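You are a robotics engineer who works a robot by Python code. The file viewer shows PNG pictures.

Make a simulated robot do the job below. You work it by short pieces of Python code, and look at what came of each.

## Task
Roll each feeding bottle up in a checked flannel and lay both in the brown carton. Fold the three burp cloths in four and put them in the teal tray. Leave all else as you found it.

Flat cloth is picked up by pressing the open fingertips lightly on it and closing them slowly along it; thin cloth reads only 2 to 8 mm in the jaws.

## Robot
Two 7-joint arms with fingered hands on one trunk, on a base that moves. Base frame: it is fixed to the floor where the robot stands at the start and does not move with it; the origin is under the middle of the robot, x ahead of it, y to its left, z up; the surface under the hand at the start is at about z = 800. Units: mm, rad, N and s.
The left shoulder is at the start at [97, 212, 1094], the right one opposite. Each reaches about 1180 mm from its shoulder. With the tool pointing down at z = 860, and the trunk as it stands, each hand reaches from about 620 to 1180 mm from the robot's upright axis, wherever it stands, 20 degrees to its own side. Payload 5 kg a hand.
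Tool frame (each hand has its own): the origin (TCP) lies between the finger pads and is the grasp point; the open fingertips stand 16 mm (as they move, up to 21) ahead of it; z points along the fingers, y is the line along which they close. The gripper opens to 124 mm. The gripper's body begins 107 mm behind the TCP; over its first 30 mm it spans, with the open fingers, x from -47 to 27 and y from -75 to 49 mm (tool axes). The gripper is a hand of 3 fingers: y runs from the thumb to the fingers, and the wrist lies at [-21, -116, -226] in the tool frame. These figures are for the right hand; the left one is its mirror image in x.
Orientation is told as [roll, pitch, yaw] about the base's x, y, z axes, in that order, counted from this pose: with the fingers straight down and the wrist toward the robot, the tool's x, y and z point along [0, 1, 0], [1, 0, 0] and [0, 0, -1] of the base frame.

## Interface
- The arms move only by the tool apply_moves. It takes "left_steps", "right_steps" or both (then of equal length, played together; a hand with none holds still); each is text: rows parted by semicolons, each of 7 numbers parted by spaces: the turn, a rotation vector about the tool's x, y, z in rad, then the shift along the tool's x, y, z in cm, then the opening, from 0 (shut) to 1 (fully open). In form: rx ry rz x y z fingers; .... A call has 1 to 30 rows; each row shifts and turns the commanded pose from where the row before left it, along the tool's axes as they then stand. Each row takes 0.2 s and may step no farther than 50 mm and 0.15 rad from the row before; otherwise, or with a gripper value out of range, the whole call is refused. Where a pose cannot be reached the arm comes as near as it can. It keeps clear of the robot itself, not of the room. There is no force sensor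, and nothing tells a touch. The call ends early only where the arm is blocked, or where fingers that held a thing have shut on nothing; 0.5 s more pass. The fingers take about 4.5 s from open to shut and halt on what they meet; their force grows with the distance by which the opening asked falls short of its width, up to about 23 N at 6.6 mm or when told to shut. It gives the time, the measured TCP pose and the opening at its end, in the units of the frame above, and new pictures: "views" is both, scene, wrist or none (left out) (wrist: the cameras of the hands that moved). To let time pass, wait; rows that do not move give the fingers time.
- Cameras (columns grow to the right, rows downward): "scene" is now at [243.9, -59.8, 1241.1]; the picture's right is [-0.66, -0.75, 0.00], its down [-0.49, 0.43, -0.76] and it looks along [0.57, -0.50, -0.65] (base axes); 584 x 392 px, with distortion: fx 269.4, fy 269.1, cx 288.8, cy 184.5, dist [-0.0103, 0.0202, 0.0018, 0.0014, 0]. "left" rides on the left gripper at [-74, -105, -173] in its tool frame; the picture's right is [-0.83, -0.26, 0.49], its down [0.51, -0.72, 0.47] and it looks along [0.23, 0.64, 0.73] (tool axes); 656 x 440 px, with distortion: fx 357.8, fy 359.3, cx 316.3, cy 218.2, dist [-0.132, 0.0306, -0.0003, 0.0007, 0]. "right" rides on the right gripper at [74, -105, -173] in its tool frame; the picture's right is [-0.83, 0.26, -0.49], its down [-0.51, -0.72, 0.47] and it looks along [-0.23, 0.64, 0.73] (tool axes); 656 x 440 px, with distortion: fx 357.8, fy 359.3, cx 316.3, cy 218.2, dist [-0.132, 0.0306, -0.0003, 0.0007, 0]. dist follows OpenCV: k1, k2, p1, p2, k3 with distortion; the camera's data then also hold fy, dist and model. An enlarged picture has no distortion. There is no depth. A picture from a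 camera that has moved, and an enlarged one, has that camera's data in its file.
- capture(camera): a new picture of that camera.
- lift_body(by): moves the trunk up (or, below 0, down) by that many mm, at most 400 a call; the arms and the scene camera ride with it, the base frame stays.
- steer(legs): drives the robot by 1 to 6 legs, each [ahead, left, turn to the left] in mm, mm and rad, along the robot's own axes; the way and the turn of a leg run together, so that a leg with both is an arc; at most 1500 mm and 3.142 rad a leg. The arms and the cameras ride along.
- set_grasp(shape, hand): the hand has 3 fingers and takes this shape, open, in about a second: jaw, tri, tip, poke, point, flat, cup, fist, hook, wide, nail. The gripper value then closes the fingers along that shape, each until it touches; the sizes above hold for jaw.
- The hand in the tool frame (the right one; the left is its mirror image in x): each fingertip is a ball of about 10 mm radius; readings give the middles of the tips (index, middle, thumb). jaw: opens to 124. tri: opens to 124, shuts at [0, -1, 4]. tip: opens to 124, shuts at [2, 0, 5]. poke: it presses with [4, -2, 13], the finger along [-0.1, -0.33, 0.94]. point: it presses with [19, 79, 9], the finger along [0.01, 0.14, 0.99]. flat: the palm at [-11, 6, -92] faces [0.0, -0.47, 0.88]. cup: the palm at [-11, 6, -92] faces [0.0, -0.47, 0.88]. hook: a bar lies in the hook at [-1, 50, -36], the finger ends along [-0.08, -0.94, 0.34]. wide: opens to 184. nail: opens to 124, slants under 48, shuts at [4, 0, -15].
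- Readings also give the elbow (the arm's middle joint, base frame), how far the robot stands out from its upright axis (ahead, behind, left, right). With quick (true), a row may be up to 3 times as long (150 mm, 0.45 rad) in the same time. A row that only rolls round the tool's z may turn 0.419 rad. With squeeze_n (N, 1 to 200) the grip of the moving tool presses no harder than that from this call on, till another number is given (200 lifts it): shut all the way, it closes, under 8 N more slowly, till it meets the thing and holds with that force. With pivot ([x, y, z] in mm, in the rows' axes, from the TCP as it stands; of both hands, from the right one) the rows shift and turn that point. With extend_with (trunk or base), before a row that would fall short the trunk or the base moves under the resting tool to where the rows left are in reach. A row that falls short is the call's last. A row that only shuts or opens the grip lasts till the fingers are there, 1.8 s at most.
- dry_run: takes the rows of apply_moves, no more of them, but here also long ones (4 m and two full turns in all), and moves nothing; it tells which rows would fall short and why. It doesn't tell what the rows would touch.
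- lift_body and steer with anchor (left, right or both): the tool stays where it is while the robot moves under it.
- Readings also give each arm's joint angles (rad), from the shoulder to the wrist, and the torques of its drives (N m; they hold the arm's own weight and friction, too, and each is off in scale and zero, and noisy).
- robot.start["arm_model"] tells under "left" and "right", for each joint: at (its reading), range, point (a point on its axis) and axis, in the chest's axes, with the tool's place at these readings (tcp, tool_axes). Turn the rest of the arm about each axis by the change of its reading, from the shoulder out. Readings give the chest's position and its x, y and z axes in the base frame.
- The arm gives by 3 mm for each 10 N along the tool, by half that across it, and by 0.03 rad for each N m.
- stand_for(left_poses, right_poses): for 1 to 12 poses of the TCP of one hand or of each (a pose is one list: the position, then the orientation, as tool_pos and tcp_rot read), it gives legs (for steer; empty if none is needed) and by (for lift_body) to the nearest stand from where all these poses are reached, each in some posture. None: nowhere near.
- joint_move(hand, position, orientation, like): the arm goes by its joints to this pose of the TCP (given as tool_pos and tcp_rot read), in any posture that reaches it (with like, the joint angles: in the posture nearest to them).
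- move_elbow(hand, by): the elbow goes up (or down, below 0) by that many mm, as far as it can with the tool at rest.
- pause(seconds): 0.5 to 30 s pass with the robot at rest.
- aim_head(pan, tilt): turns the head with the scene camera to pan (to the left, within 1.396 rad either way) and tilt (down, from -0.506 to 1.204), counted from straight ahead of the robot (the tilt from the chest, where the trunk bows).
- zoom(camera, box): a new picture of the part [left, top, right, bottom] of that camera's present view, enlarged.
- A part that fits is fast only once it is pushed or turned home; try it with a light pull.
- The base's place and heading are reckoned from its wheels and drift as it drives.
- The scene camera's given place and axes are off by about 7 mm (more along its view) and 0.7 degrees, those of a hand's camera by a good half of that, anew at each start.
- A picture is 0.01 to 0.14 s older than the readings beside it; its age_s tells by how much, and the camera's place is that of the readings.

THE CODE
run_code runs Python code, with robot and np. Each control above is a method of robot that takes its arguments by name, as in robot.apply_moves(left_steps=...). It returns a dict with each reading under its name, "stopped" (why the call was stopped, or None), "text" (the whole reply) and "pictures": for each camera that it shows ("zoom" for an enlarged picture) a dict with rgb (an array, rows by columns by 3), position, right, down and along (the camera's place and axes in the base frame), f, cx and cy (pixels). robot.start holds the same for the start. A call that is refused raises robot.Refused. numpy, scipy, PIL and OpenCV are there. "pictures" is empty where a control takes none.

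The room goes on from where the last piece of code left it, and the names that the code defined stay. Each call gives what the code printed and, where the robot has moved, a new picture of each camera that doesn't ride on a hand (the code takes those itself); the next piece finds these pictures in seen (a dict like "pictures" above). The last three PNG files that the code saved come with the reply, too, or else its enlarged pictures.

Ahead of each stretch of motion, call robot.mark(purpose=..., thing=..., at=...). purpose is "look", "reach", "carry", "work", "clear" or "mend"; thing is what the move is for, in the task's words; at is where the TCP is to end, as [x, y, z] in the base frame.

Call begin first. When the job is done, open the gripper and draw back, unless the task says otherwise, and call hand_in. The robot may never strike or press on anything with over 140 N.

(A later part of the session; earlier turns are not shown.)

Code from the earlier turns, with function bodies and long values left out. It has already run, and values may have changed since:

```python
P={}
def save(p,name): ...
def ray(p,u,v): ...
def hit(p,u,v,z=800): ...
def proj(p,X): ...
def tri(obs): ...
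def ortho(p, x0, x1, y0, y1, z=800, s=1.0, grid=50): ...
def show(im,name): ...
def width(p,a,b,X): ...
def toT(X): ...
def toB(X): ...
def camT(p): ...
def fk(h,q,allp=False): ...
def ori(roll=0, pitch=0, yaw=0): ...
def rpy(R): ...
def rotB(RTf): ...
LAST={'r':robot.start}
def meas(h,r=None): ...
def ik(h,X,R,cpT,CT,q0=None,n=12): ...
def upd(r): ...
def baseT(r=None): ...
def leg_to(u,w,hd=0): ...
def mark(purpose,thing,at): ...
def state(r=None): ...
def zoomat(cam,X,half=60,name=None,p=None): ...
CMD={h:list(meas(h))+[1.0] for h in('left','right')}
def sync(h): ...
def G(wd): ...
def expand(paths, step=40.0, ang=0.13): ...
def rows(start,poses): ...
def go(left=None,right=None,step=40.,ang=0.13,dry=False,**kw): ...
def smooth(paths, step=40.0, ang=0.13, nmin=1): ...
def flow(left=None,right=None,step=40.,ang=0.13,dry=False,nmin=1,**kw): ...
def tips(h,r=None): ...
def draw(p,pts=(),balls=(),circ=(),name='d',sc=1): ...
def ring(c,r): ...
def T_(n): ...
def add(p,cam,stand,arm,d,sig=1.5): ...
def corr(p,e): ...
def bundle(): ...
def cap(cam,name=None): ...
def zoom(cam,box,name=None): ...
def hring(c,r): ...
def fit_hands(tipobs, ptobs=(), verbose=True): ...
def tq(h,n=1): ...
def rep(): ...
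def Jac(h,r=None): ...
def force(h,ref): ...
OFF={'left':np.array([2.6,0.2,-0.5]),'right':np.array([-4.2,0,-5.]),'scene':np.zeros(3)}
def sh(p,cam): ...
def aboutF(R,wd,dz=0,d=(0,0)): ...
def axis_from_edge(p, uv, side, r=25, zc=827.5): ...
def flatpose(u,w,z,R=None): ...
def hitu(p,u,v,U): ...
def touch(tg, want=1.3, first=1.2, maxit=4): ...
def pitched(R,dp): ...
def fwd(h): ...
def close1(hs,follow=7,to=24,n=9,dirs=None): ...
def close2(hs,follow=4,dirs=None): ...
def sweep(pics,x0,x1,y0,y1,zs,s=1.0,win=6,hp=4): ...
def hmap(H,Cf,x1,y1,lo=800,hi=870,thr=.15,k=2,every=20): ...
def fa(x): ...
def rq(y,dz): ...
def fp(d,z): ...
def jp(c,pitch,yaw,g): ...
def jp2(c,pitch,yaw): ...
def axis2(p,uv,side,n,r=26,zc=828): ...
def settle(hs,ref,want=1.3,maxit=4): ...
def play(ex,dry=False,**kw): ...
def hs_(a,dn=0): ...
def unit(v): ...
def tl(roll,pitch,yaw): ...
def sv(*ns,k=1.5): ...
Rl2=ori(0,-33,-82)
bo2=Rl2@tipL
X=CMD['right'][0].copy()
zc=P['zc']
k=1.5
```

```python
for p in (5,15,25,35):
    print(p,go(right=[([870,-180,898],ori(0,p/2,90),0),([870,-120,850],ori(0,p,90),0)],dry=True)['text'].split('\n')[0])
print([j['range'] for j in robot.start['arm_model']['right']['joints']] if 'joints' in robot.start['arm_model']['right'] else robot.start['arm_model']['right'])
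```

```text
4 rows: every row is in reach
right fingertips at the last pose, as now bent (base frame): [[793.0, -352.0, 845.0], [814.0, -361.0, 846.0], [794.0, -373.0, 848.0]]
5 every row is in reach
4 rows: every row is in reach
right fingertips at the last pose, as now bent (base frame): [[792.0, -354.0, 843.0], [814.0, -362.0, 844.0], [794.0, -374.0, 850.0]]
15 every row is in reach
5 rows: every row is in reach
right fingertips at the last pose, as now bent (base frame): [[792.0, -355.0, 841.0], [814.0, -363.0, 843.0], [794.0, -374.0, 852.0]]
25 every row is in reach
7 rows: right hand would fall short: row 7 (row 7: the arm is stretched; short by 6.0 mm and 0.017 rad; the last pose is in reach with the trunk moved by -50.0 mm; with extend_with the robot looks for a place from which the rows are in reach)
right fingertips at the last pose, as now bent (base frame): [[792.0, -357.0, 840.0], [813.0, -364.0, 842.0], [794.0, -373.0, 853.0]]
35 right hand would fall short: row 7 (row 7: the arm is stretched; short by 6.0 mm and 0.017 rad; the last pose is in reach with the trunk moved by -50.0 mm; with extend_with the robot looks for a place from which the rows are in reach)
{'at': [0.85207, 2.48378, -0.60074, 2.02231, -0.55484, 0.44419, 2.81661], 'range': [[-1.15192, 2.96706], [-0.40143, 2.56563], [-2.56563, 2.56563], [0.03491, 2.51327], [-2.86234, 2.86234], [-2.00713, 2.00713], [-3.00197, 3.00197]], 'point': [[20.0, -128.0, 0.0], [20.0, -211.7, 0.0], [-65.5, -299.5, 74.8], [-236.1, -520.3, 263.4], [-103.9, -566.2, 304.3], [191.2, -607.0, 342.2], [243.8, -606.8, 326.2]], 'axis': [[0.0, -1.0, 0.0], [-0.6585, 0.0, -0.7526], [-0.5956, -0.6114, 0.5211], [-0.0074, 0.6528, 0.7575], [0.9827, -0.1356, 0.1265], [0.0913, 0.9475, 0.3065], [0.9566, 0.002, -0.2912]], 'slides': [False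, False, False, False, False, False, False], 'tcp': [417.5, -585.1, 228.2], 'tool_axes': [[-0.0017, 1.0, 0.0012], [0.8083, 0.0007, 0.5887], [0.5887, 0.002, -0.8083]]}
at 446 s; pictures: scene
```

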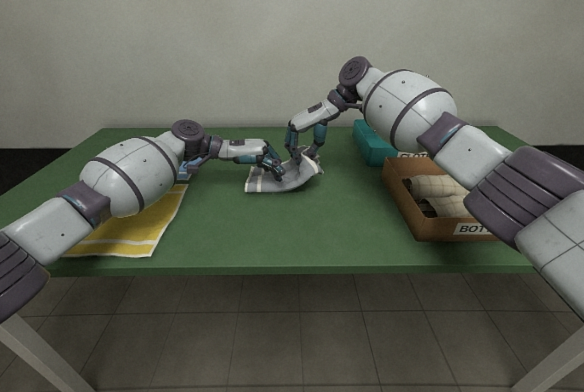

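```python
go(right=[([870,-186,894],ori(0,-2,90),0,2)])
Lx=CMD['left'][0].copy()
flow(right=[([870,-180,894],ori(0,0,90),0),([870,-160,890],ori(0,6,90),0),([870,-138,874],ori(0,15,90),0)],
     left=[(Lx+[0,16,14],None,1.0),(Lx+[-8,80,34],None,1.0),(Lx+[-25,165,45],ori(0,-33,-75),1.0)],step=28)
print(LAST['r']['right_fingertips'],tips('left'))
cap('right','nr');cap('left','nl');zoomat('scene',[868,-150,840],55,'za')
sv('nr','nl','za',k=1.8)
```

```text
right at [ 869.1 -185.8  894.7] [-0.2 -1.7 90.1] err [-0.9  0.2  0.7] grip 2.9
left at [814.3  36.2 864.5] [  0.2 -32.8 -75.3] err [-0.6 -3.8 -0.7] grip 0.0
right at [ 869.3 -138.8  874.7] [ 0.  15.1 90. ] err [-0.7 -0.8  0.7] grip 3.2
[[8.0, 11.2, 6.3], [-14.9, 9.2, 3.6], [1.7, -9.8, 3.4]] [[816.38  20.35 865.7 ]
 [819.03  72.57 909.76]
 [760.12   5.19 929.65]]
at 450 s; pictures: scene, nr.png, nl.png, za.png
```

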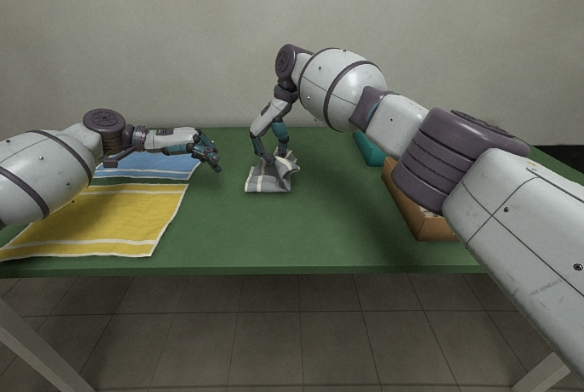

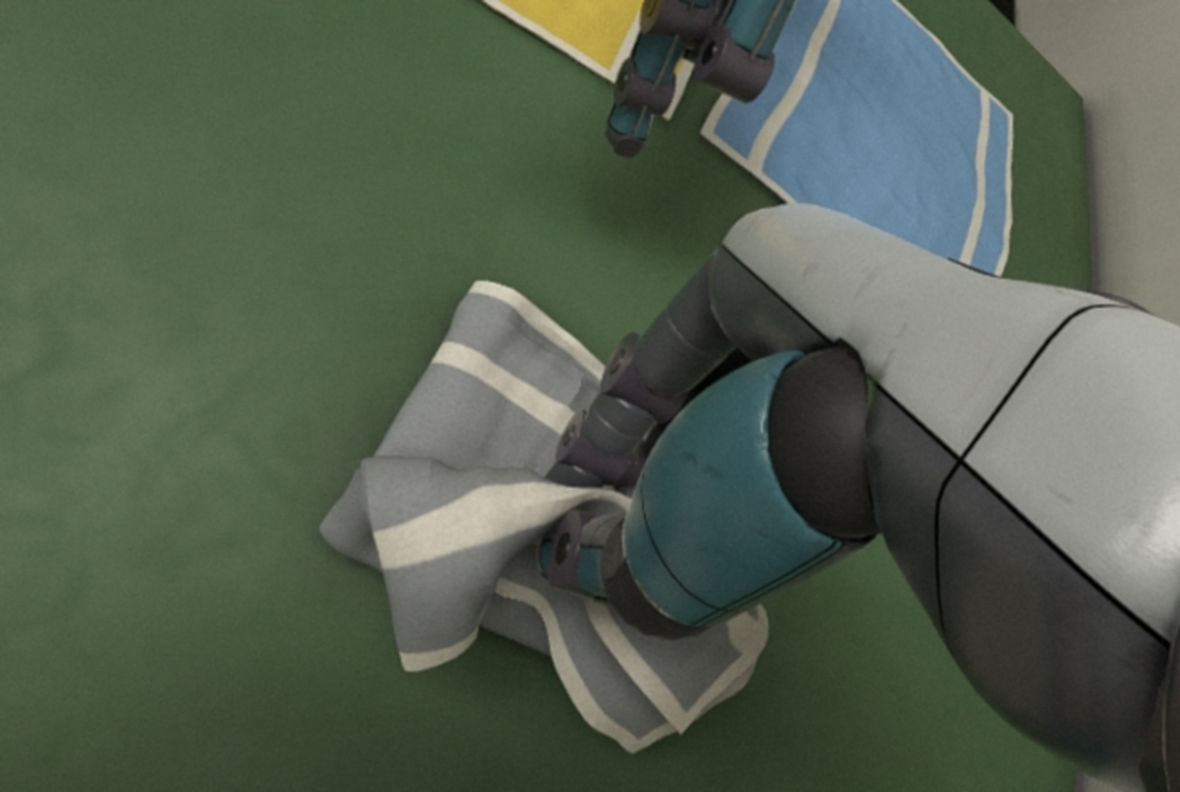

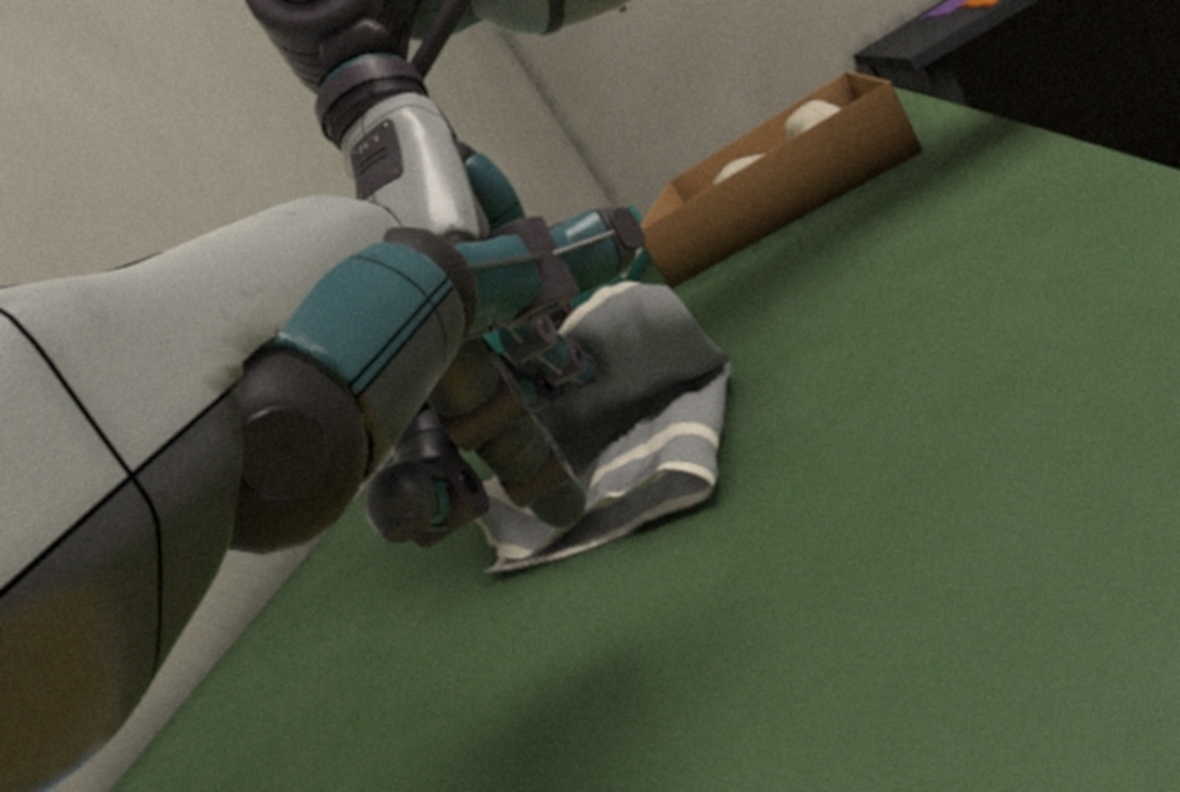

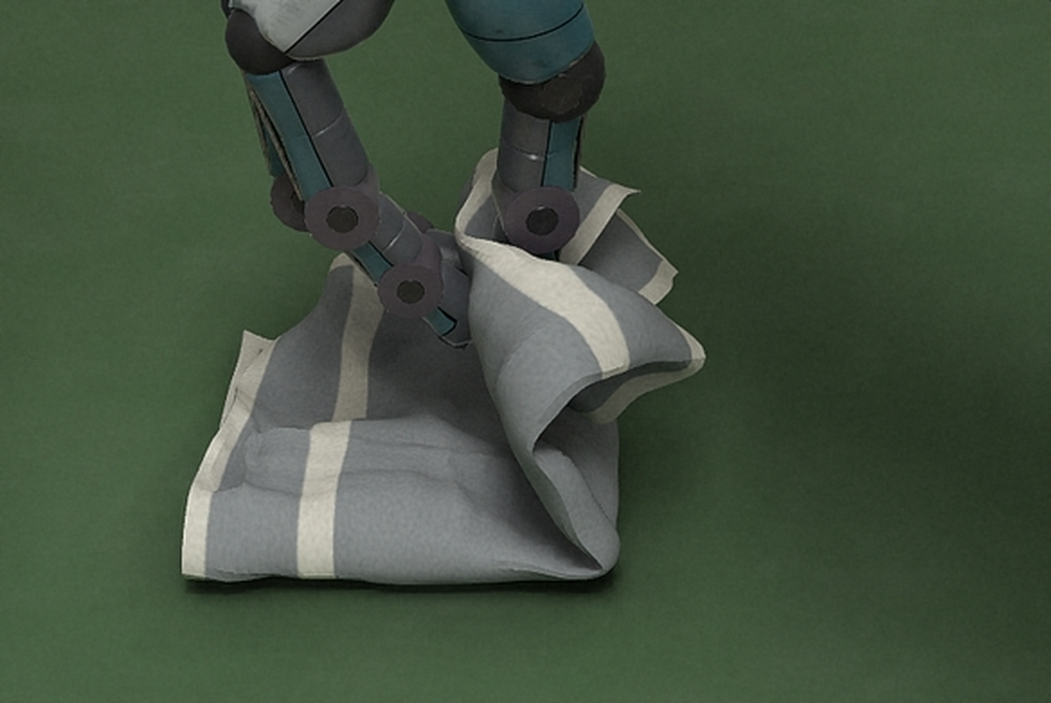

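```python
go(right=[([870,-116,843],ori(0,24,90),0,3)])
go(right=[([870,-112,847],ori(0,24,90),G(34),7)])
zoomat('scene',[868,-130,840],50,'zb')
mark('clear','grey burp cloth',[870,-150,915])
flow(right=[([870,-112,870],ori(0,20,90),G(40)),([870,-135,910],ori(0,10,90),G(40))],step=25)
cap('right','nr');zoomat('scene',[868,-130,840],50,'za')
sv('nr','zb','za',k=1.8)
```

```text
right at [ 868.4 -116.8  843.5] [ 0.  24.  89.9] err [-1.6 -0.8  0.5] grip 3.2
right at [ 868.4 -112.   847.6] [-0.1 24.  89.9] err [-1.6  0.   0.6] grip 33.6
right at [ 868.1 -135.   911.5] [ 0.  10.2 90.2] err [-1.9 -0.   1.5] grip 38.9
at 455 s; pictures: scene, nr.png, zb.png, za.png
```

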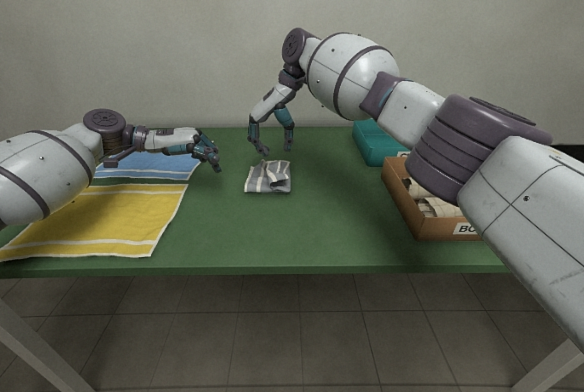

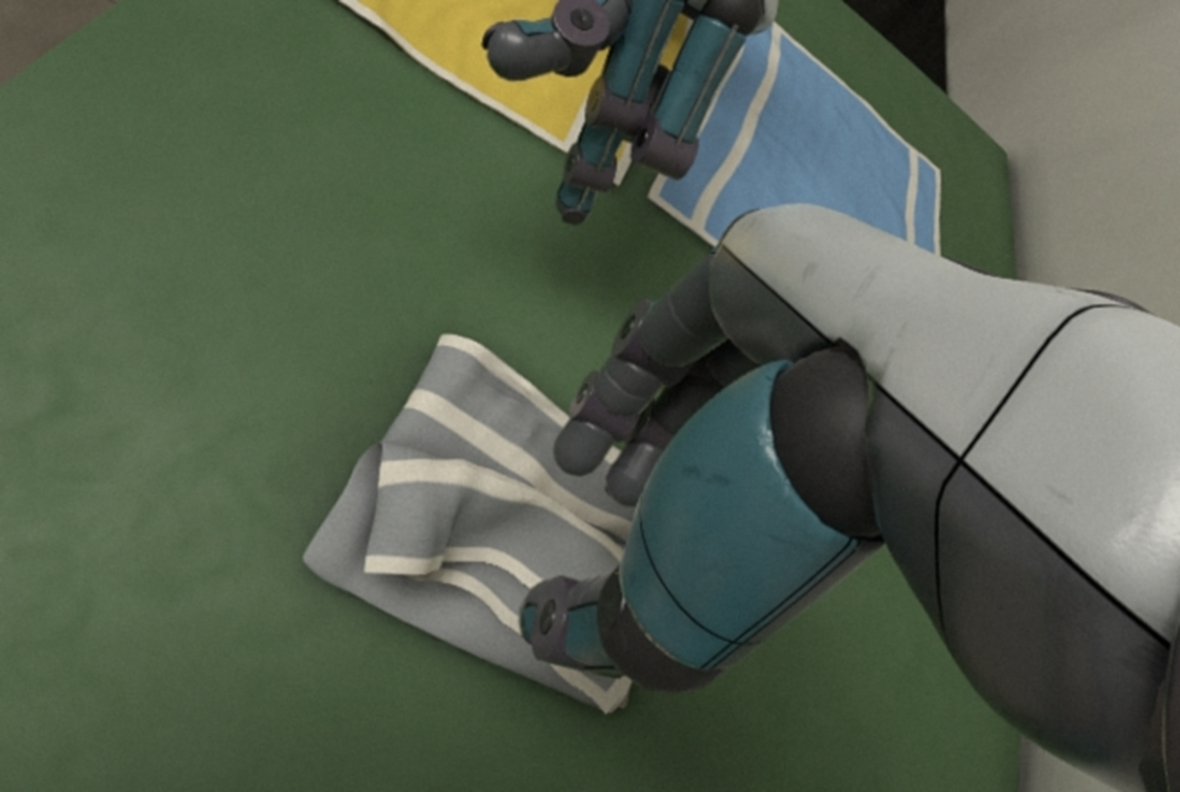

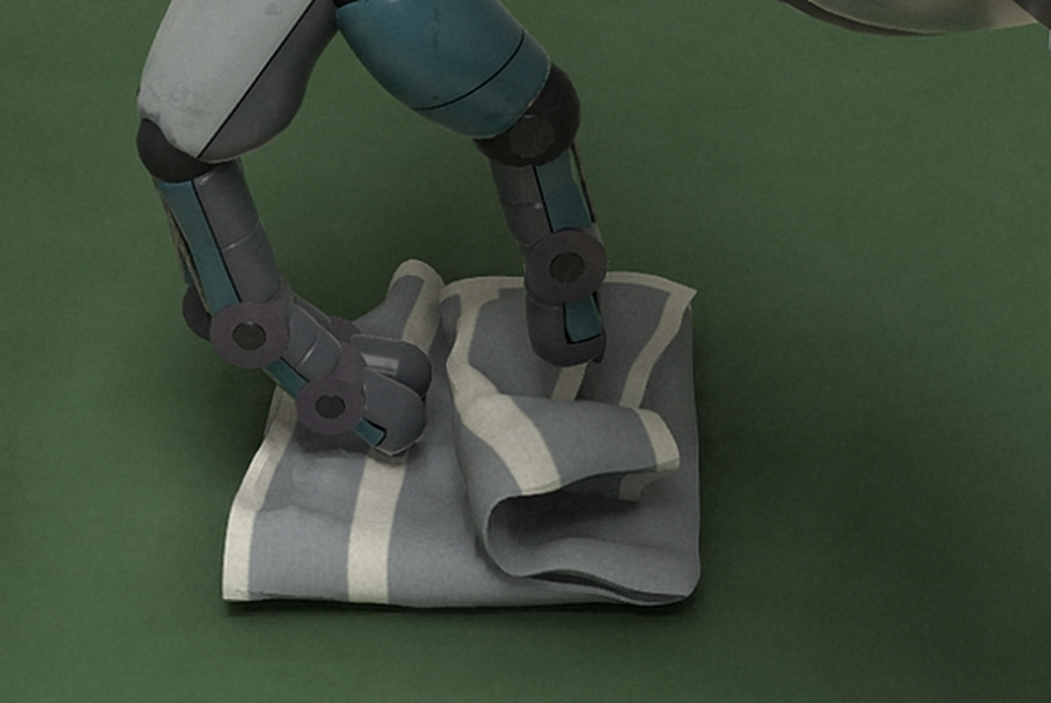

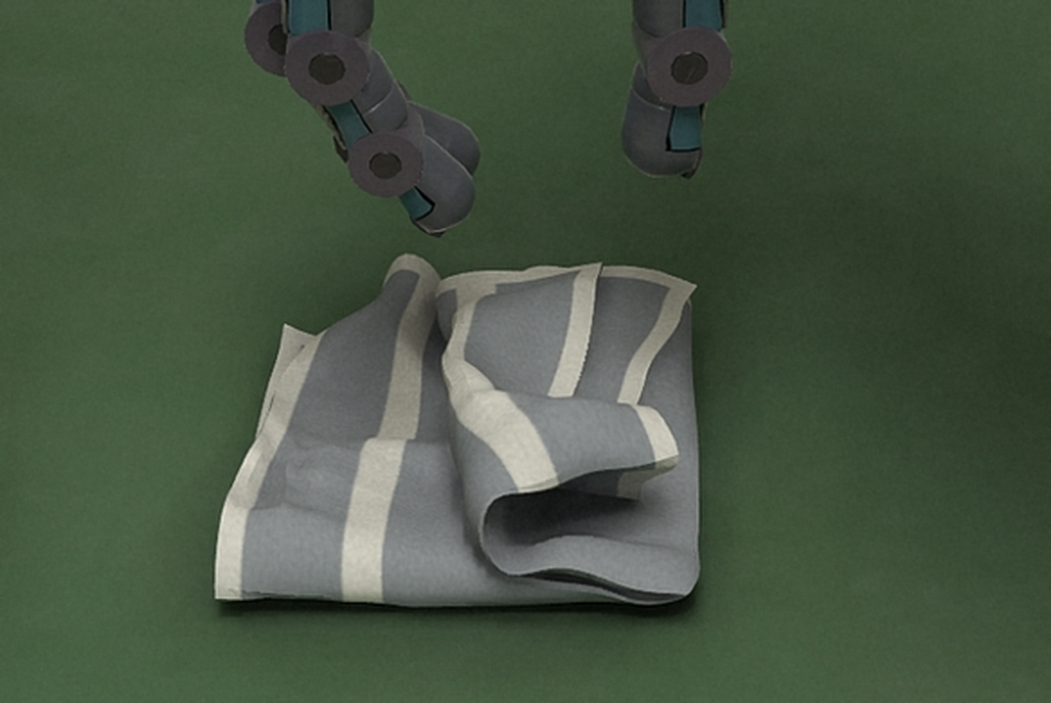

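```python
zoom('right',[140,190,380,420],'zc');zoomat('left',[850,-130,835],80,'zb');zoomat('scene',[850,-130,835],30,'za')
sv('za','zb','zc',k=1.8)
```

```text
at 455 s; pictures: za.png, zb.png, zc.png
```

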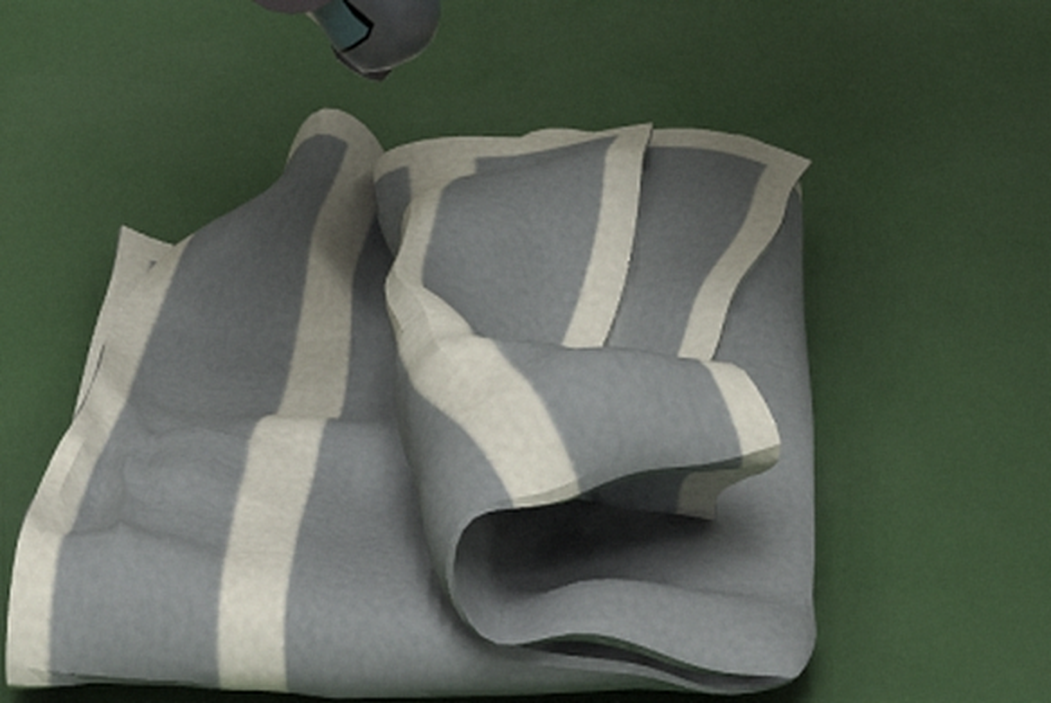

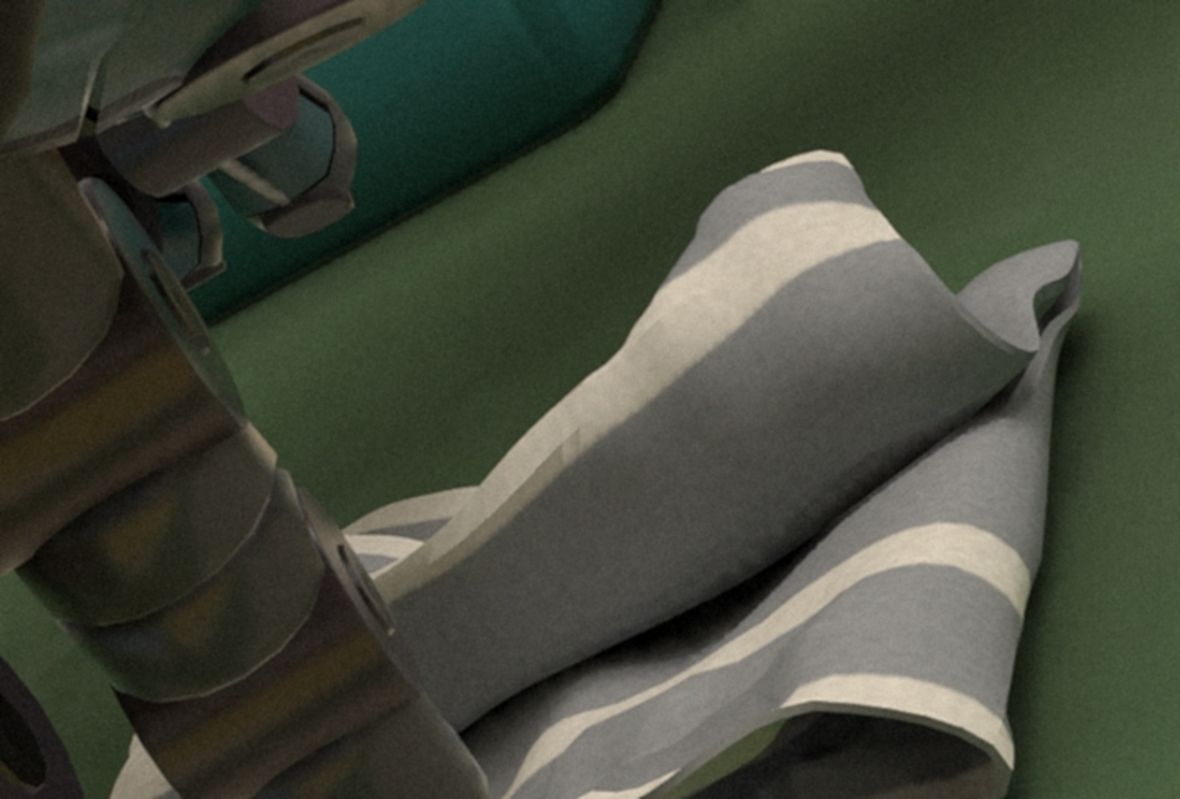

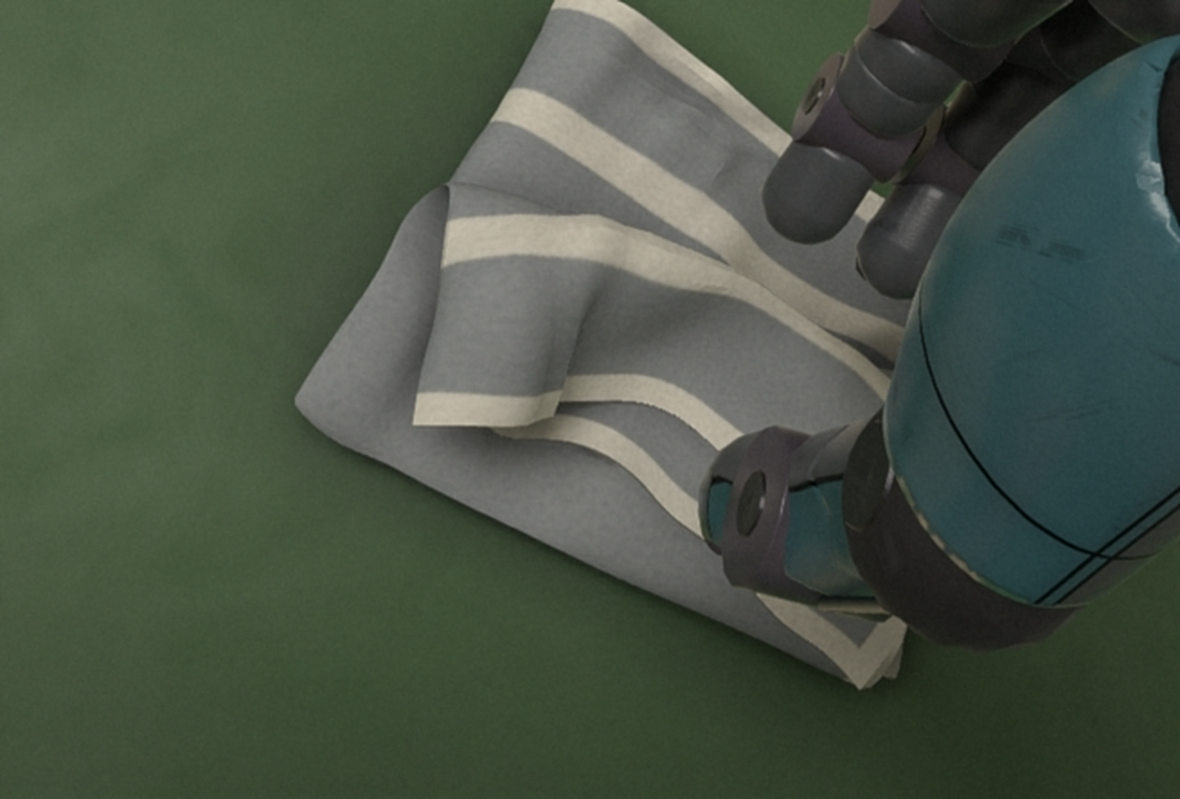

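```python
zb=sh(P['zb'],'left');zc=sh(P['zc'],'right');za=P['za'];k=1.8
def T3(*o): return tri([(p,u/k,v/k) for p,u,v in o])
print('wing corner',T3((za,780,450),(zc,414,425),(zb,845,155)))
print('wing far end',T3((za,745,365),(zc,555,413)))
print('stripe at near edge',T3((za,578,490),(zc,441,266)),T3((za,514,503),(zc,447,219),(zb,898,238)))
print('outer edge near',T3((za,715,517),(zc,505,435)))
print('outer far corner',T3((za,811,161),(zc,862,689)))
print('kink',T3((za,812,640),(zc,296,402),(zb,1078,245)))
print('left near corner',T3((za,8,684),(zb,1012,770)))
print('outer edge mid',T3((za,735,290),(zc,690,533)))
print('inner edge mid',T3((za,612,335),(zc,690,420)))
```

```text
wing corner (array([ 814.56, -170.55,  838.56]), [1.0, 0.3, 0.9])
wing far end (array([ 838.41, -160.85,  842.05]), [4.6, 4.6])
stripe at near edge (array([ 802.94, -139.2 ,  839.92]), [0.1, 0.1]) (array([ 800.14, -128.85,  838.16]), [1.1, 1.1, 1.0])
outer edge near (array([ 836.65, -159.88,  812.16]), [0.4, 0.4])
outer far corner (array([ 941.06, -176.84,  820.26]), [0.3, 0.3])
kink (array([ 793.32, -173.74,  812.1 ]), [5.1, 1.6, 4.3])
left near corner (array([796.51, -47.78, 806.01]), [1.2, 1.2])
outer edge mid (array([ 882.77, -163.44,  827.99]), [0.0, 0.0])
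inner edge mid (array([ 872.6 , -141.32,  825.76]), [1.3, 1.3])
at 455 s; pictures: none, as the robot has not moved
```

```python
mark('mend','grey burp cloth, turned-back hem',[878,-150,855])
Rs=ori(0,-36,84)
th=np.array([0,-45.5,3.5])  # thumb centre at opening 70
def thumbpose(T,R=Rs): return np.array(T,float)-OFF['right']-R@th
flow(right=[(thumbpose([874,-200,878],ori(0,-15,87)),ori(0,-15,87),G(70)),(thumbpose([877,-197,845]),Rs,G(70)),(thumbpose([878,-187,832]),Rs,G(70))],step=25)
state();print(tips('right')+OFF['right'])
zoomat('right',[878,-165,825],130,'zc');zoomat('scene',[860,-140,835],40,'za');sv('za','zc',k=1.8)
```

```text
right at [ 885.  -151.8  867.6] [ -0.3 -35.7  84.3] err [-0.8  0.7  1. ] grip 67.6
left [814.2  37.9 864.5] [  0.2 -32.8 -75.3] grip 0.0 poke q [ 1.74  0.79 -0.99  1.2   2.29 -1.09 -1.25] elbow [348. 355. 957.]
right [ 885.  -151.8  867.6] [ -0.3 -35.7  84.3] grip 67.6 jaw q [ 1.81  0.27 -0.82  0.79  2.04 -1.22 -1.3 ] elbow [ 455. -489.  944.]
t 456.9 base (array([ -86.92, -169.23]), np.float64(-0.004402838989451652)) chest [  -3. -172. 1108.]
[[ 875.68 -112.55  884.2 ]
 [ 899.12 -114.32  884.62]
 [ 877.74 -186.76  832.45]]
at 457 s; pictures: scene, za.png, za.png, zc.png
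```

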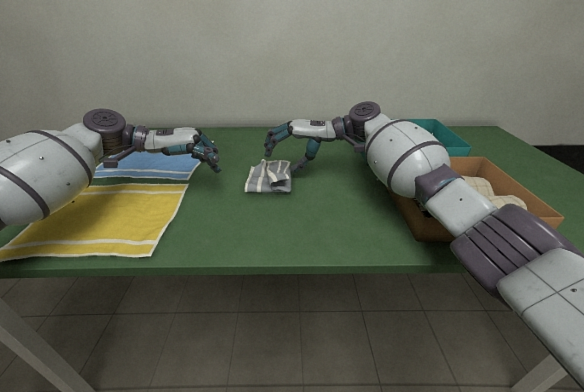

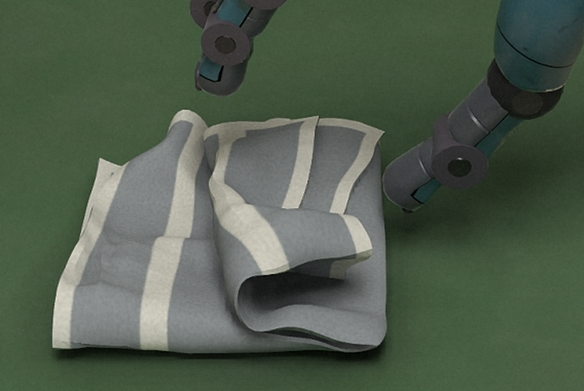

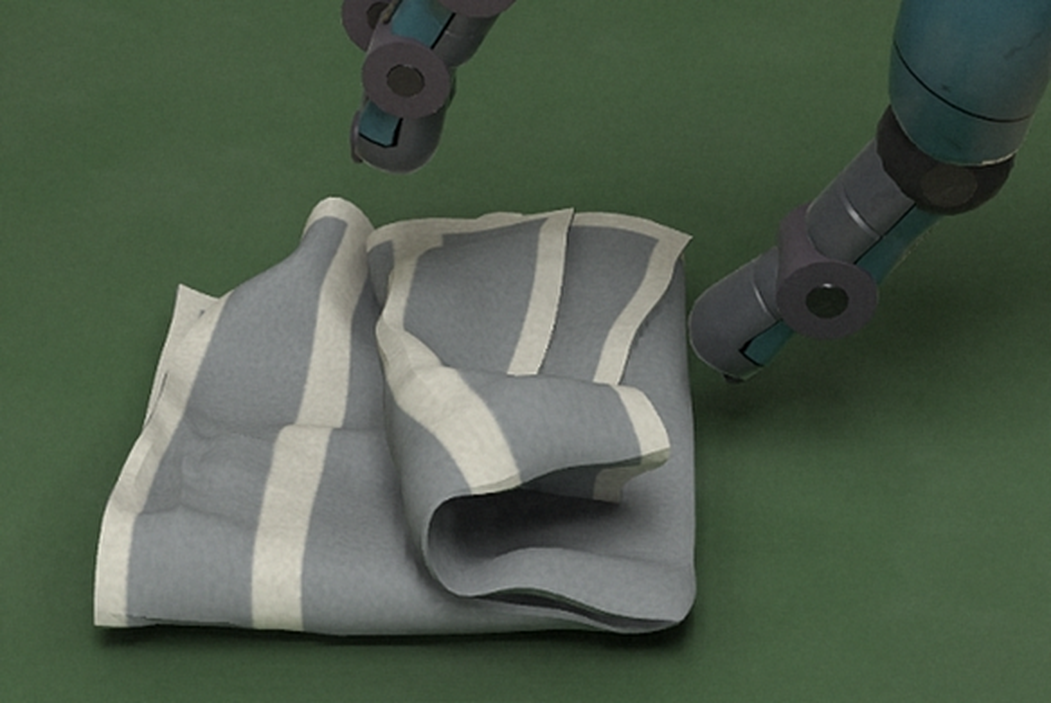

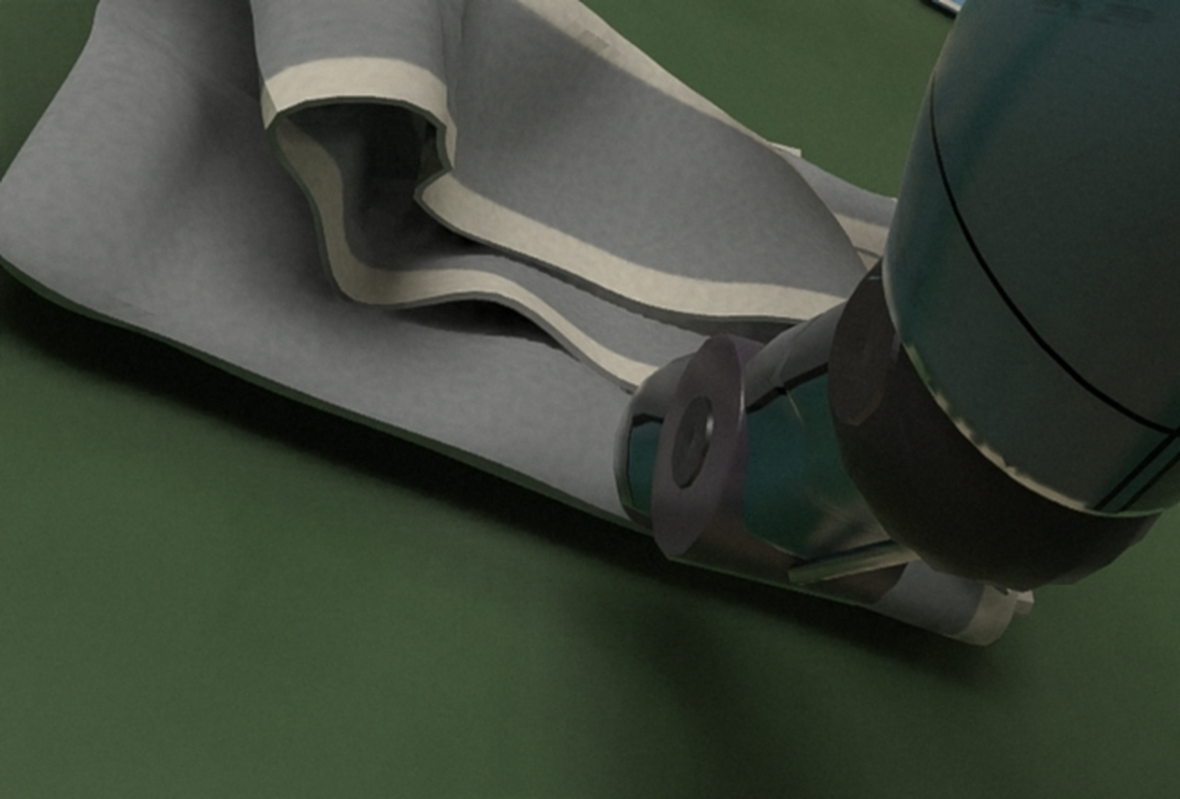

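```python
flow(right=[(thumbpose([835,-195,833]),Rs,None),(thumbpose([812,-186,828]),Rs,None),(thumbpose([811,-165,825]),Rs,None),(thumbpose([816,-140,827]),Rs,None)],step=18)
print(tips('right')+OFF['right'])
zoomat('right',[835,-145,830],150,'zc');zoomat('scene',[860,-130,835],40,'za');sv('za','zc',k=1.8)
```

```text
right at [ 822.2 -104.3  870.7] [ -1.  -35.9  84.7] err [-1.6  1.1  9.1] grip 67.6
[[ 811.94  -64.46  887.68]
 [ 836.11  -66.94  888.02]
 [ 815.25 -139.22  835.42]]
at 459 s; pictures: scene, za.png, za.png, zc.png
```

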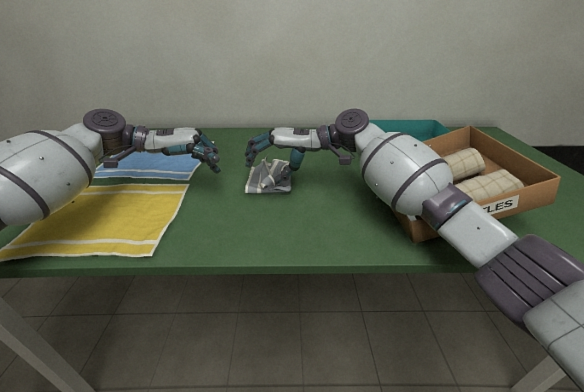

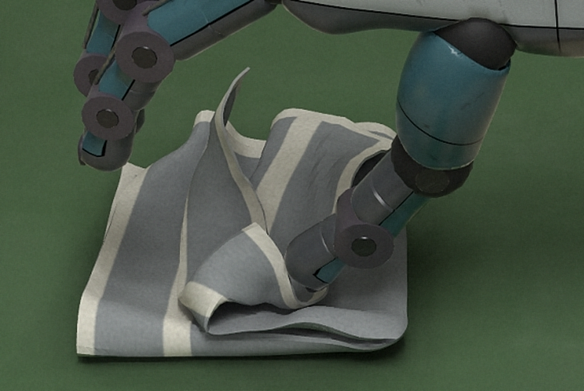

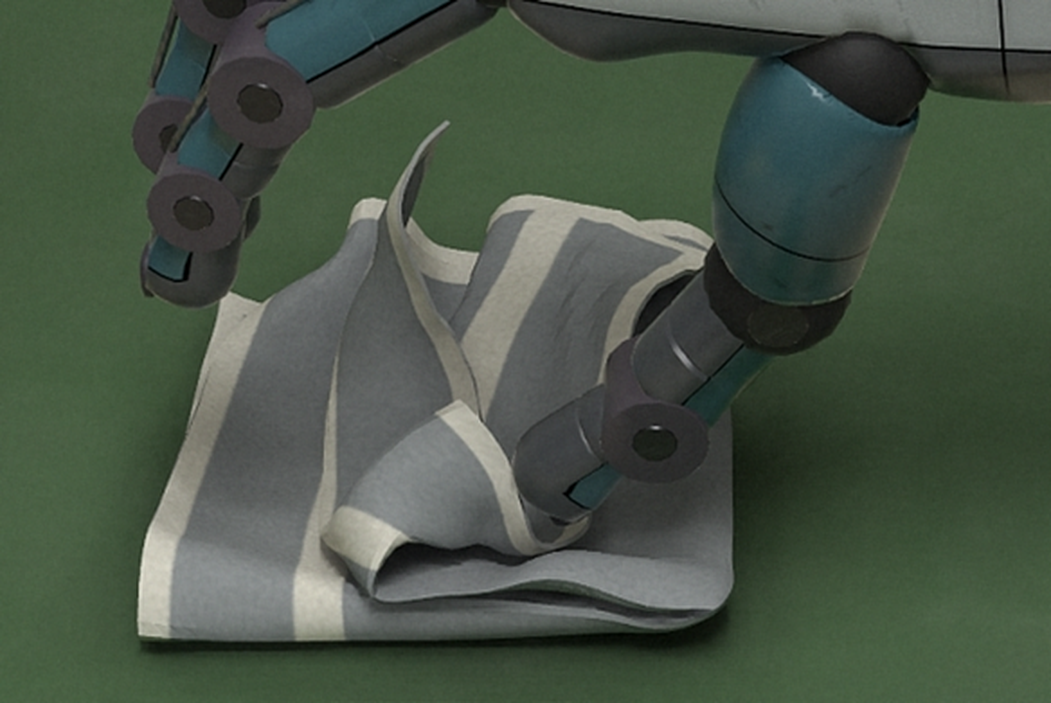

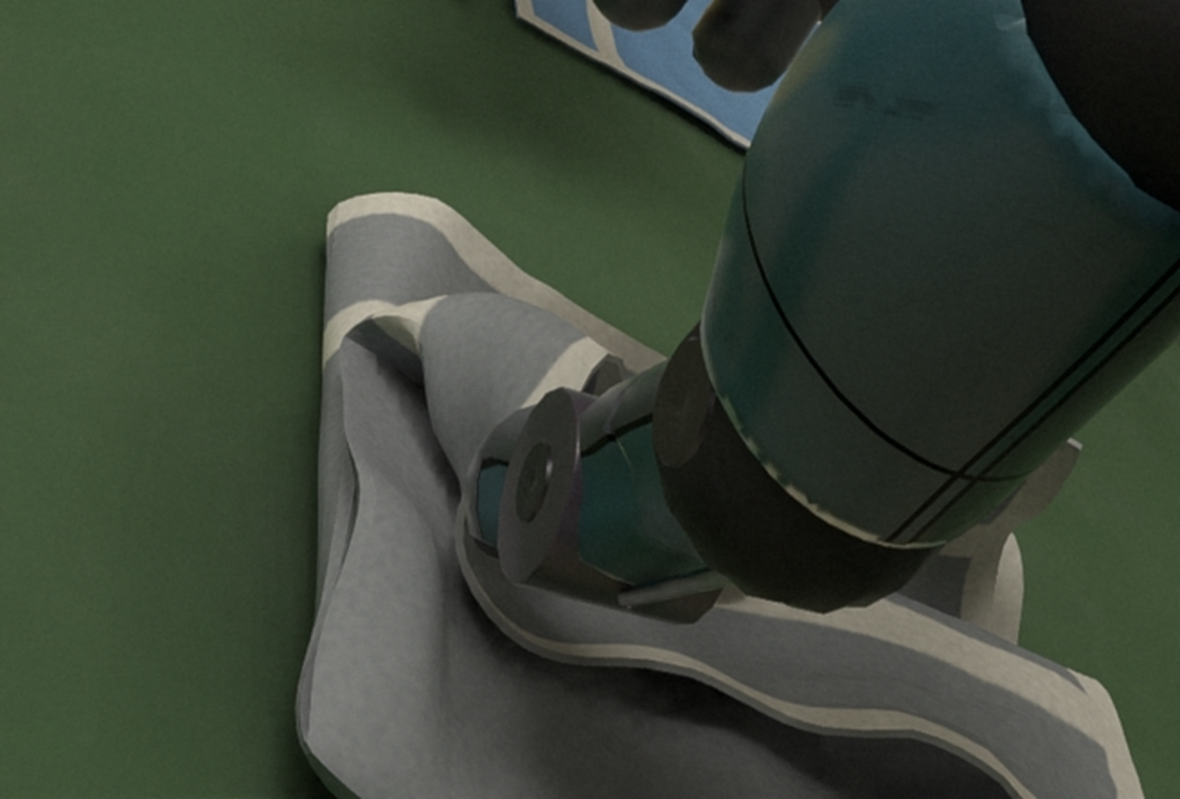

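```python
state();print(LAST['r']['right_joint torques'])
zoom('scene',[370,100,580,260],'za');cap('left','nl');sv('za','nl',k=1.8)
```

```text
left [812.2  38.4 866. ] [  0.3 -32.9 -75.4] grip 0.0 poke q [ 1.74  0.79 -0.99  1.2   2.29 -1.09 -1.25] elbow [349. 354. 957.]
right [ 822.2 -104.3  870.7] [ -1.  -35.9  84.7] grip 67.6 jaw q [ 1.72  0.35 -0.87  1.12  2.   -1.07 -1.13] elbow [ 430. -526.  906.]
t 458.9 base (array([ -86.7 , -169.27]), np.float64(-0.004402838989451652)) chest [  -5. -172. 1108.]
[22.69, 0.84, 4.5, 4.4, 2.66, 0.75, 0.26]
at 459 s; pictures: nl.png, za.png, nl.png
```

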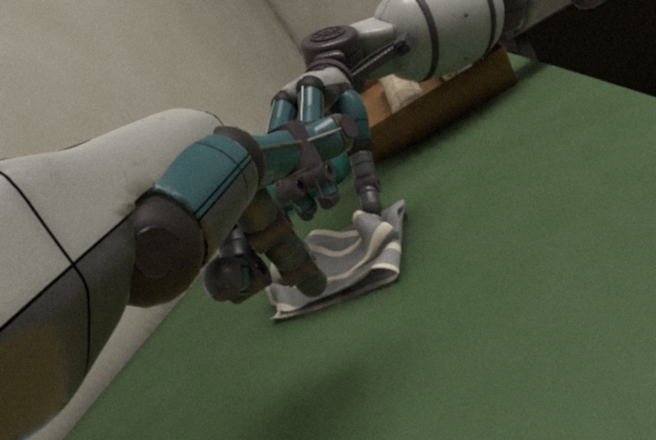

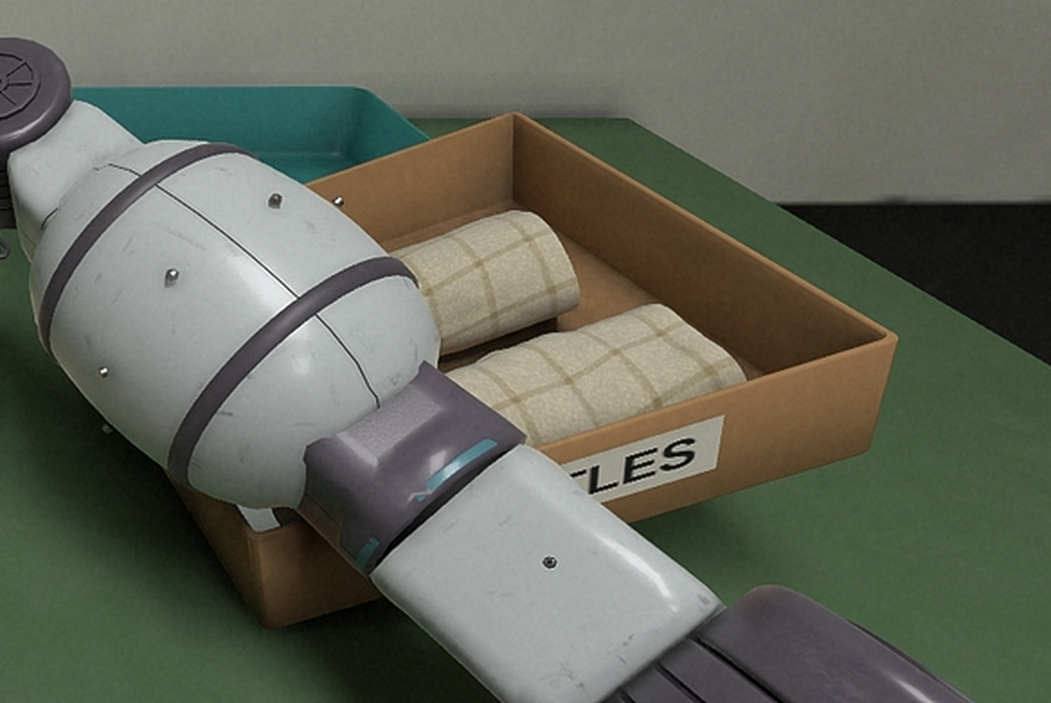

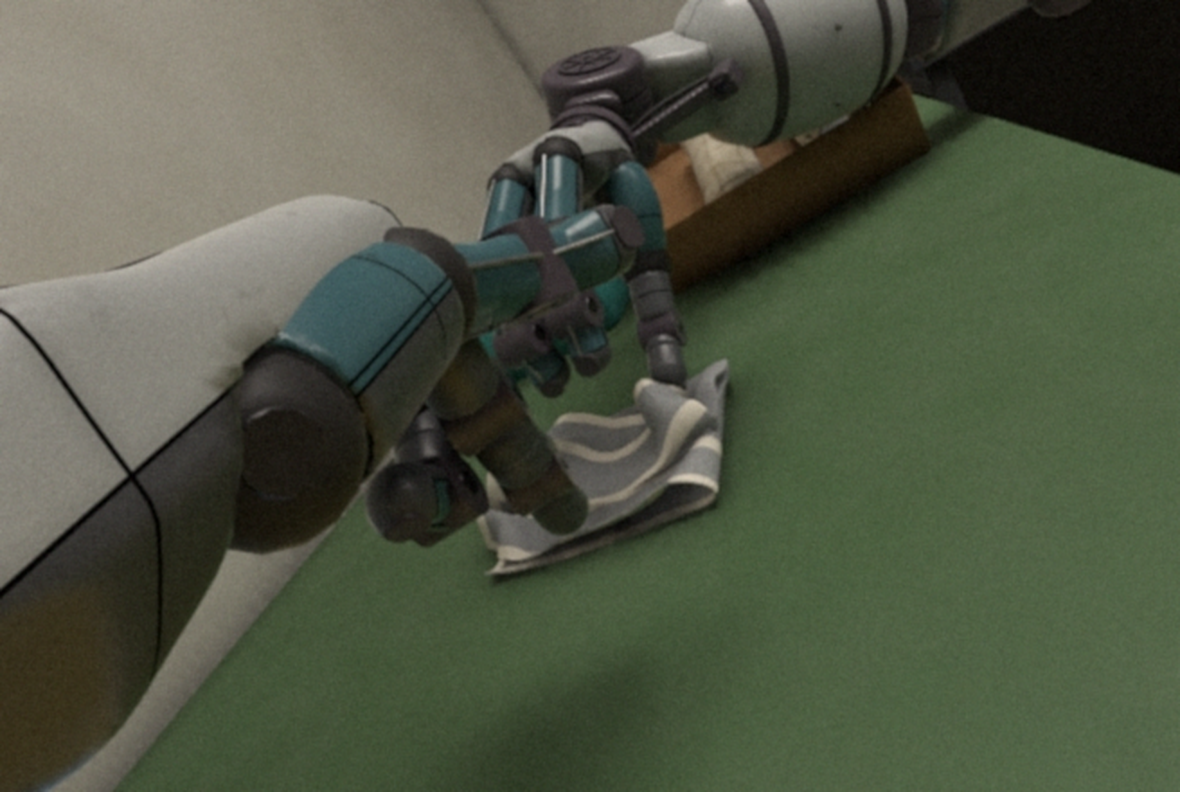

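```python
mark('mend','brown carton (let it settle)',[828,-128,874])
X=CMD['right'][0].copy();print(X)
go(right=[(X+[3,-22,10],None,None,9)])
state();print(LAST['r']['right_joint torques'])
zoom('scene',[370,100,580,260],'za');sv('za',k=1.8)
```

```text
[ 823.83 -105.44  861.58]
right at [ 825.1 -128.4  875.6] [ -0.6 -35.8  84.3] err [-1.7 -1.   4. ] grip 67.6
left [813.6  37.2 865.9] [  0.3 -32.8 -75.4] grip 0.0 poke q [ 1.74  0.79 -0.99  1.2   2.29 -1.09 -1.25] elbow [349. 354. 957.]
right [ 825.1 -128.4  875.6] [ -0.6 -35.8  84.3] grip 67.6 jaw q [ 1.72  0.38 -0.85  1.12  2.01 -1.09 -1.13] elbow [ 427. -537.  909.]
t 461.7 base (array([ -86.99, -169.36]), np.float64(-0.004402838989451652)) chest [  -4. -173. 1108.]
[44.37, -4.1, 7.51, 11.21, 2.52, 0.97, 0.35]
at 463 s; pictures: scene, za.png, za.png
```

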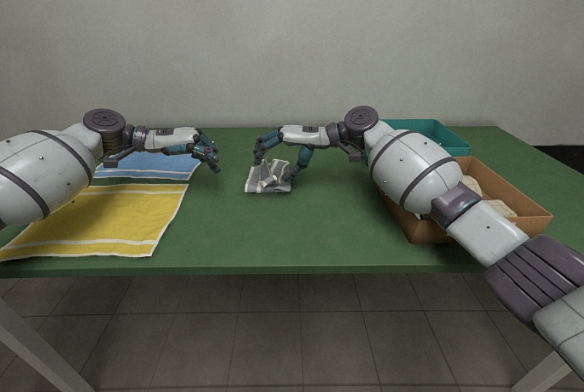

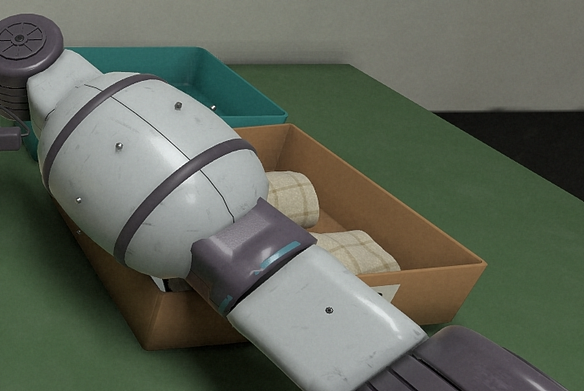

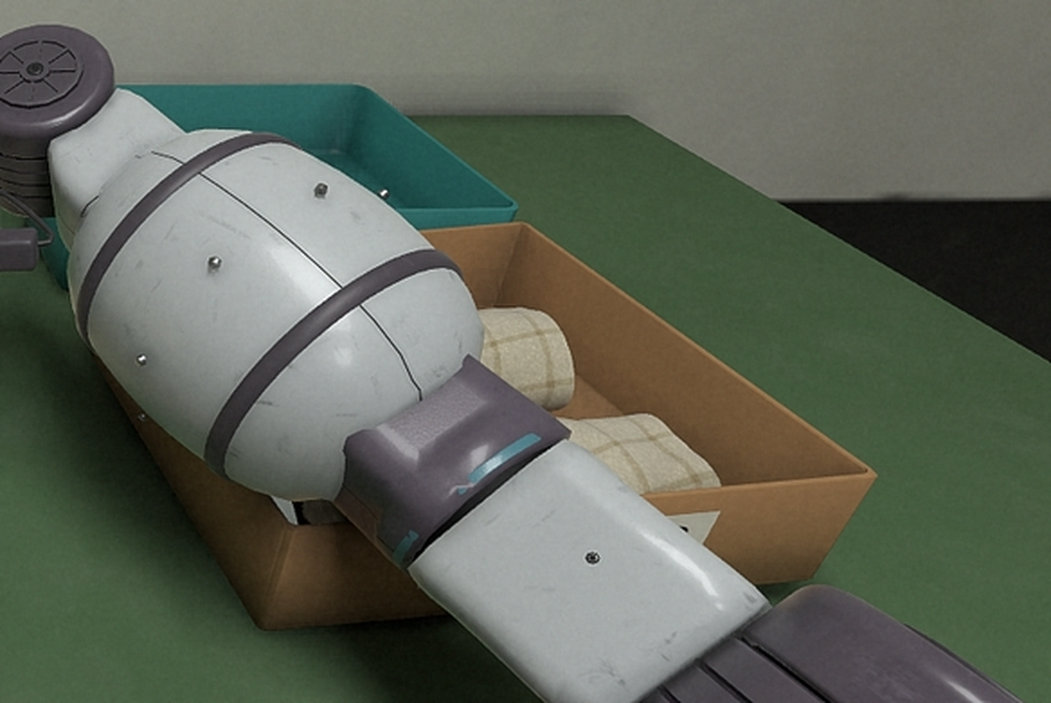

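```python
X=CMD['right'][0].copy()
go(right=[(X+[0,-2,14],None,None,2),(X+[4,-8,55],ori(0,-24,80),None,3)])
upd(robot.move_elbow(hand='right',by=110));sync('right')
state();print(LAST['r']['right_joint torques'])
zoom('scene',[370,100,580,260],'za');zoomat('scene',[860,-130,835],40,'zb');cap('right','nr');sv('za','zb','nr',k=1.8)
```

```text
right at [ 829.7 -135.5  927.5] [ -0.3 -23.7  80. ] err [-1.2 -0.1  0.9] grip 67.9
left [814.5  37.3 864.4] [  0.2 -32.8 -75.3] grip 0.0 poke q [ 1.74  0.79 -0.99  1.2   2.29 -1.09 -1.25] elbow [348. 354. 957.]
right [ 829.6 -135.1  926.6] [ -0.3 -23.8  80. ] grip 67.9 jaw q [ 2.16  0.5  -1.54  1.18  2.4  -0.85 -1.05] elbow [ 450. -582. 1085.]
t 465.9 base (array([ -86.89, -169.33]), np.float64(-0.004402838989451652)) chest [  -2. -173. 1108.]
[55.65, -0.06, 12.63, -0.39, 1.62, 0.89, 0.34]
at 466 s; pictures: scene, za.png, zb.png, nr.png
```

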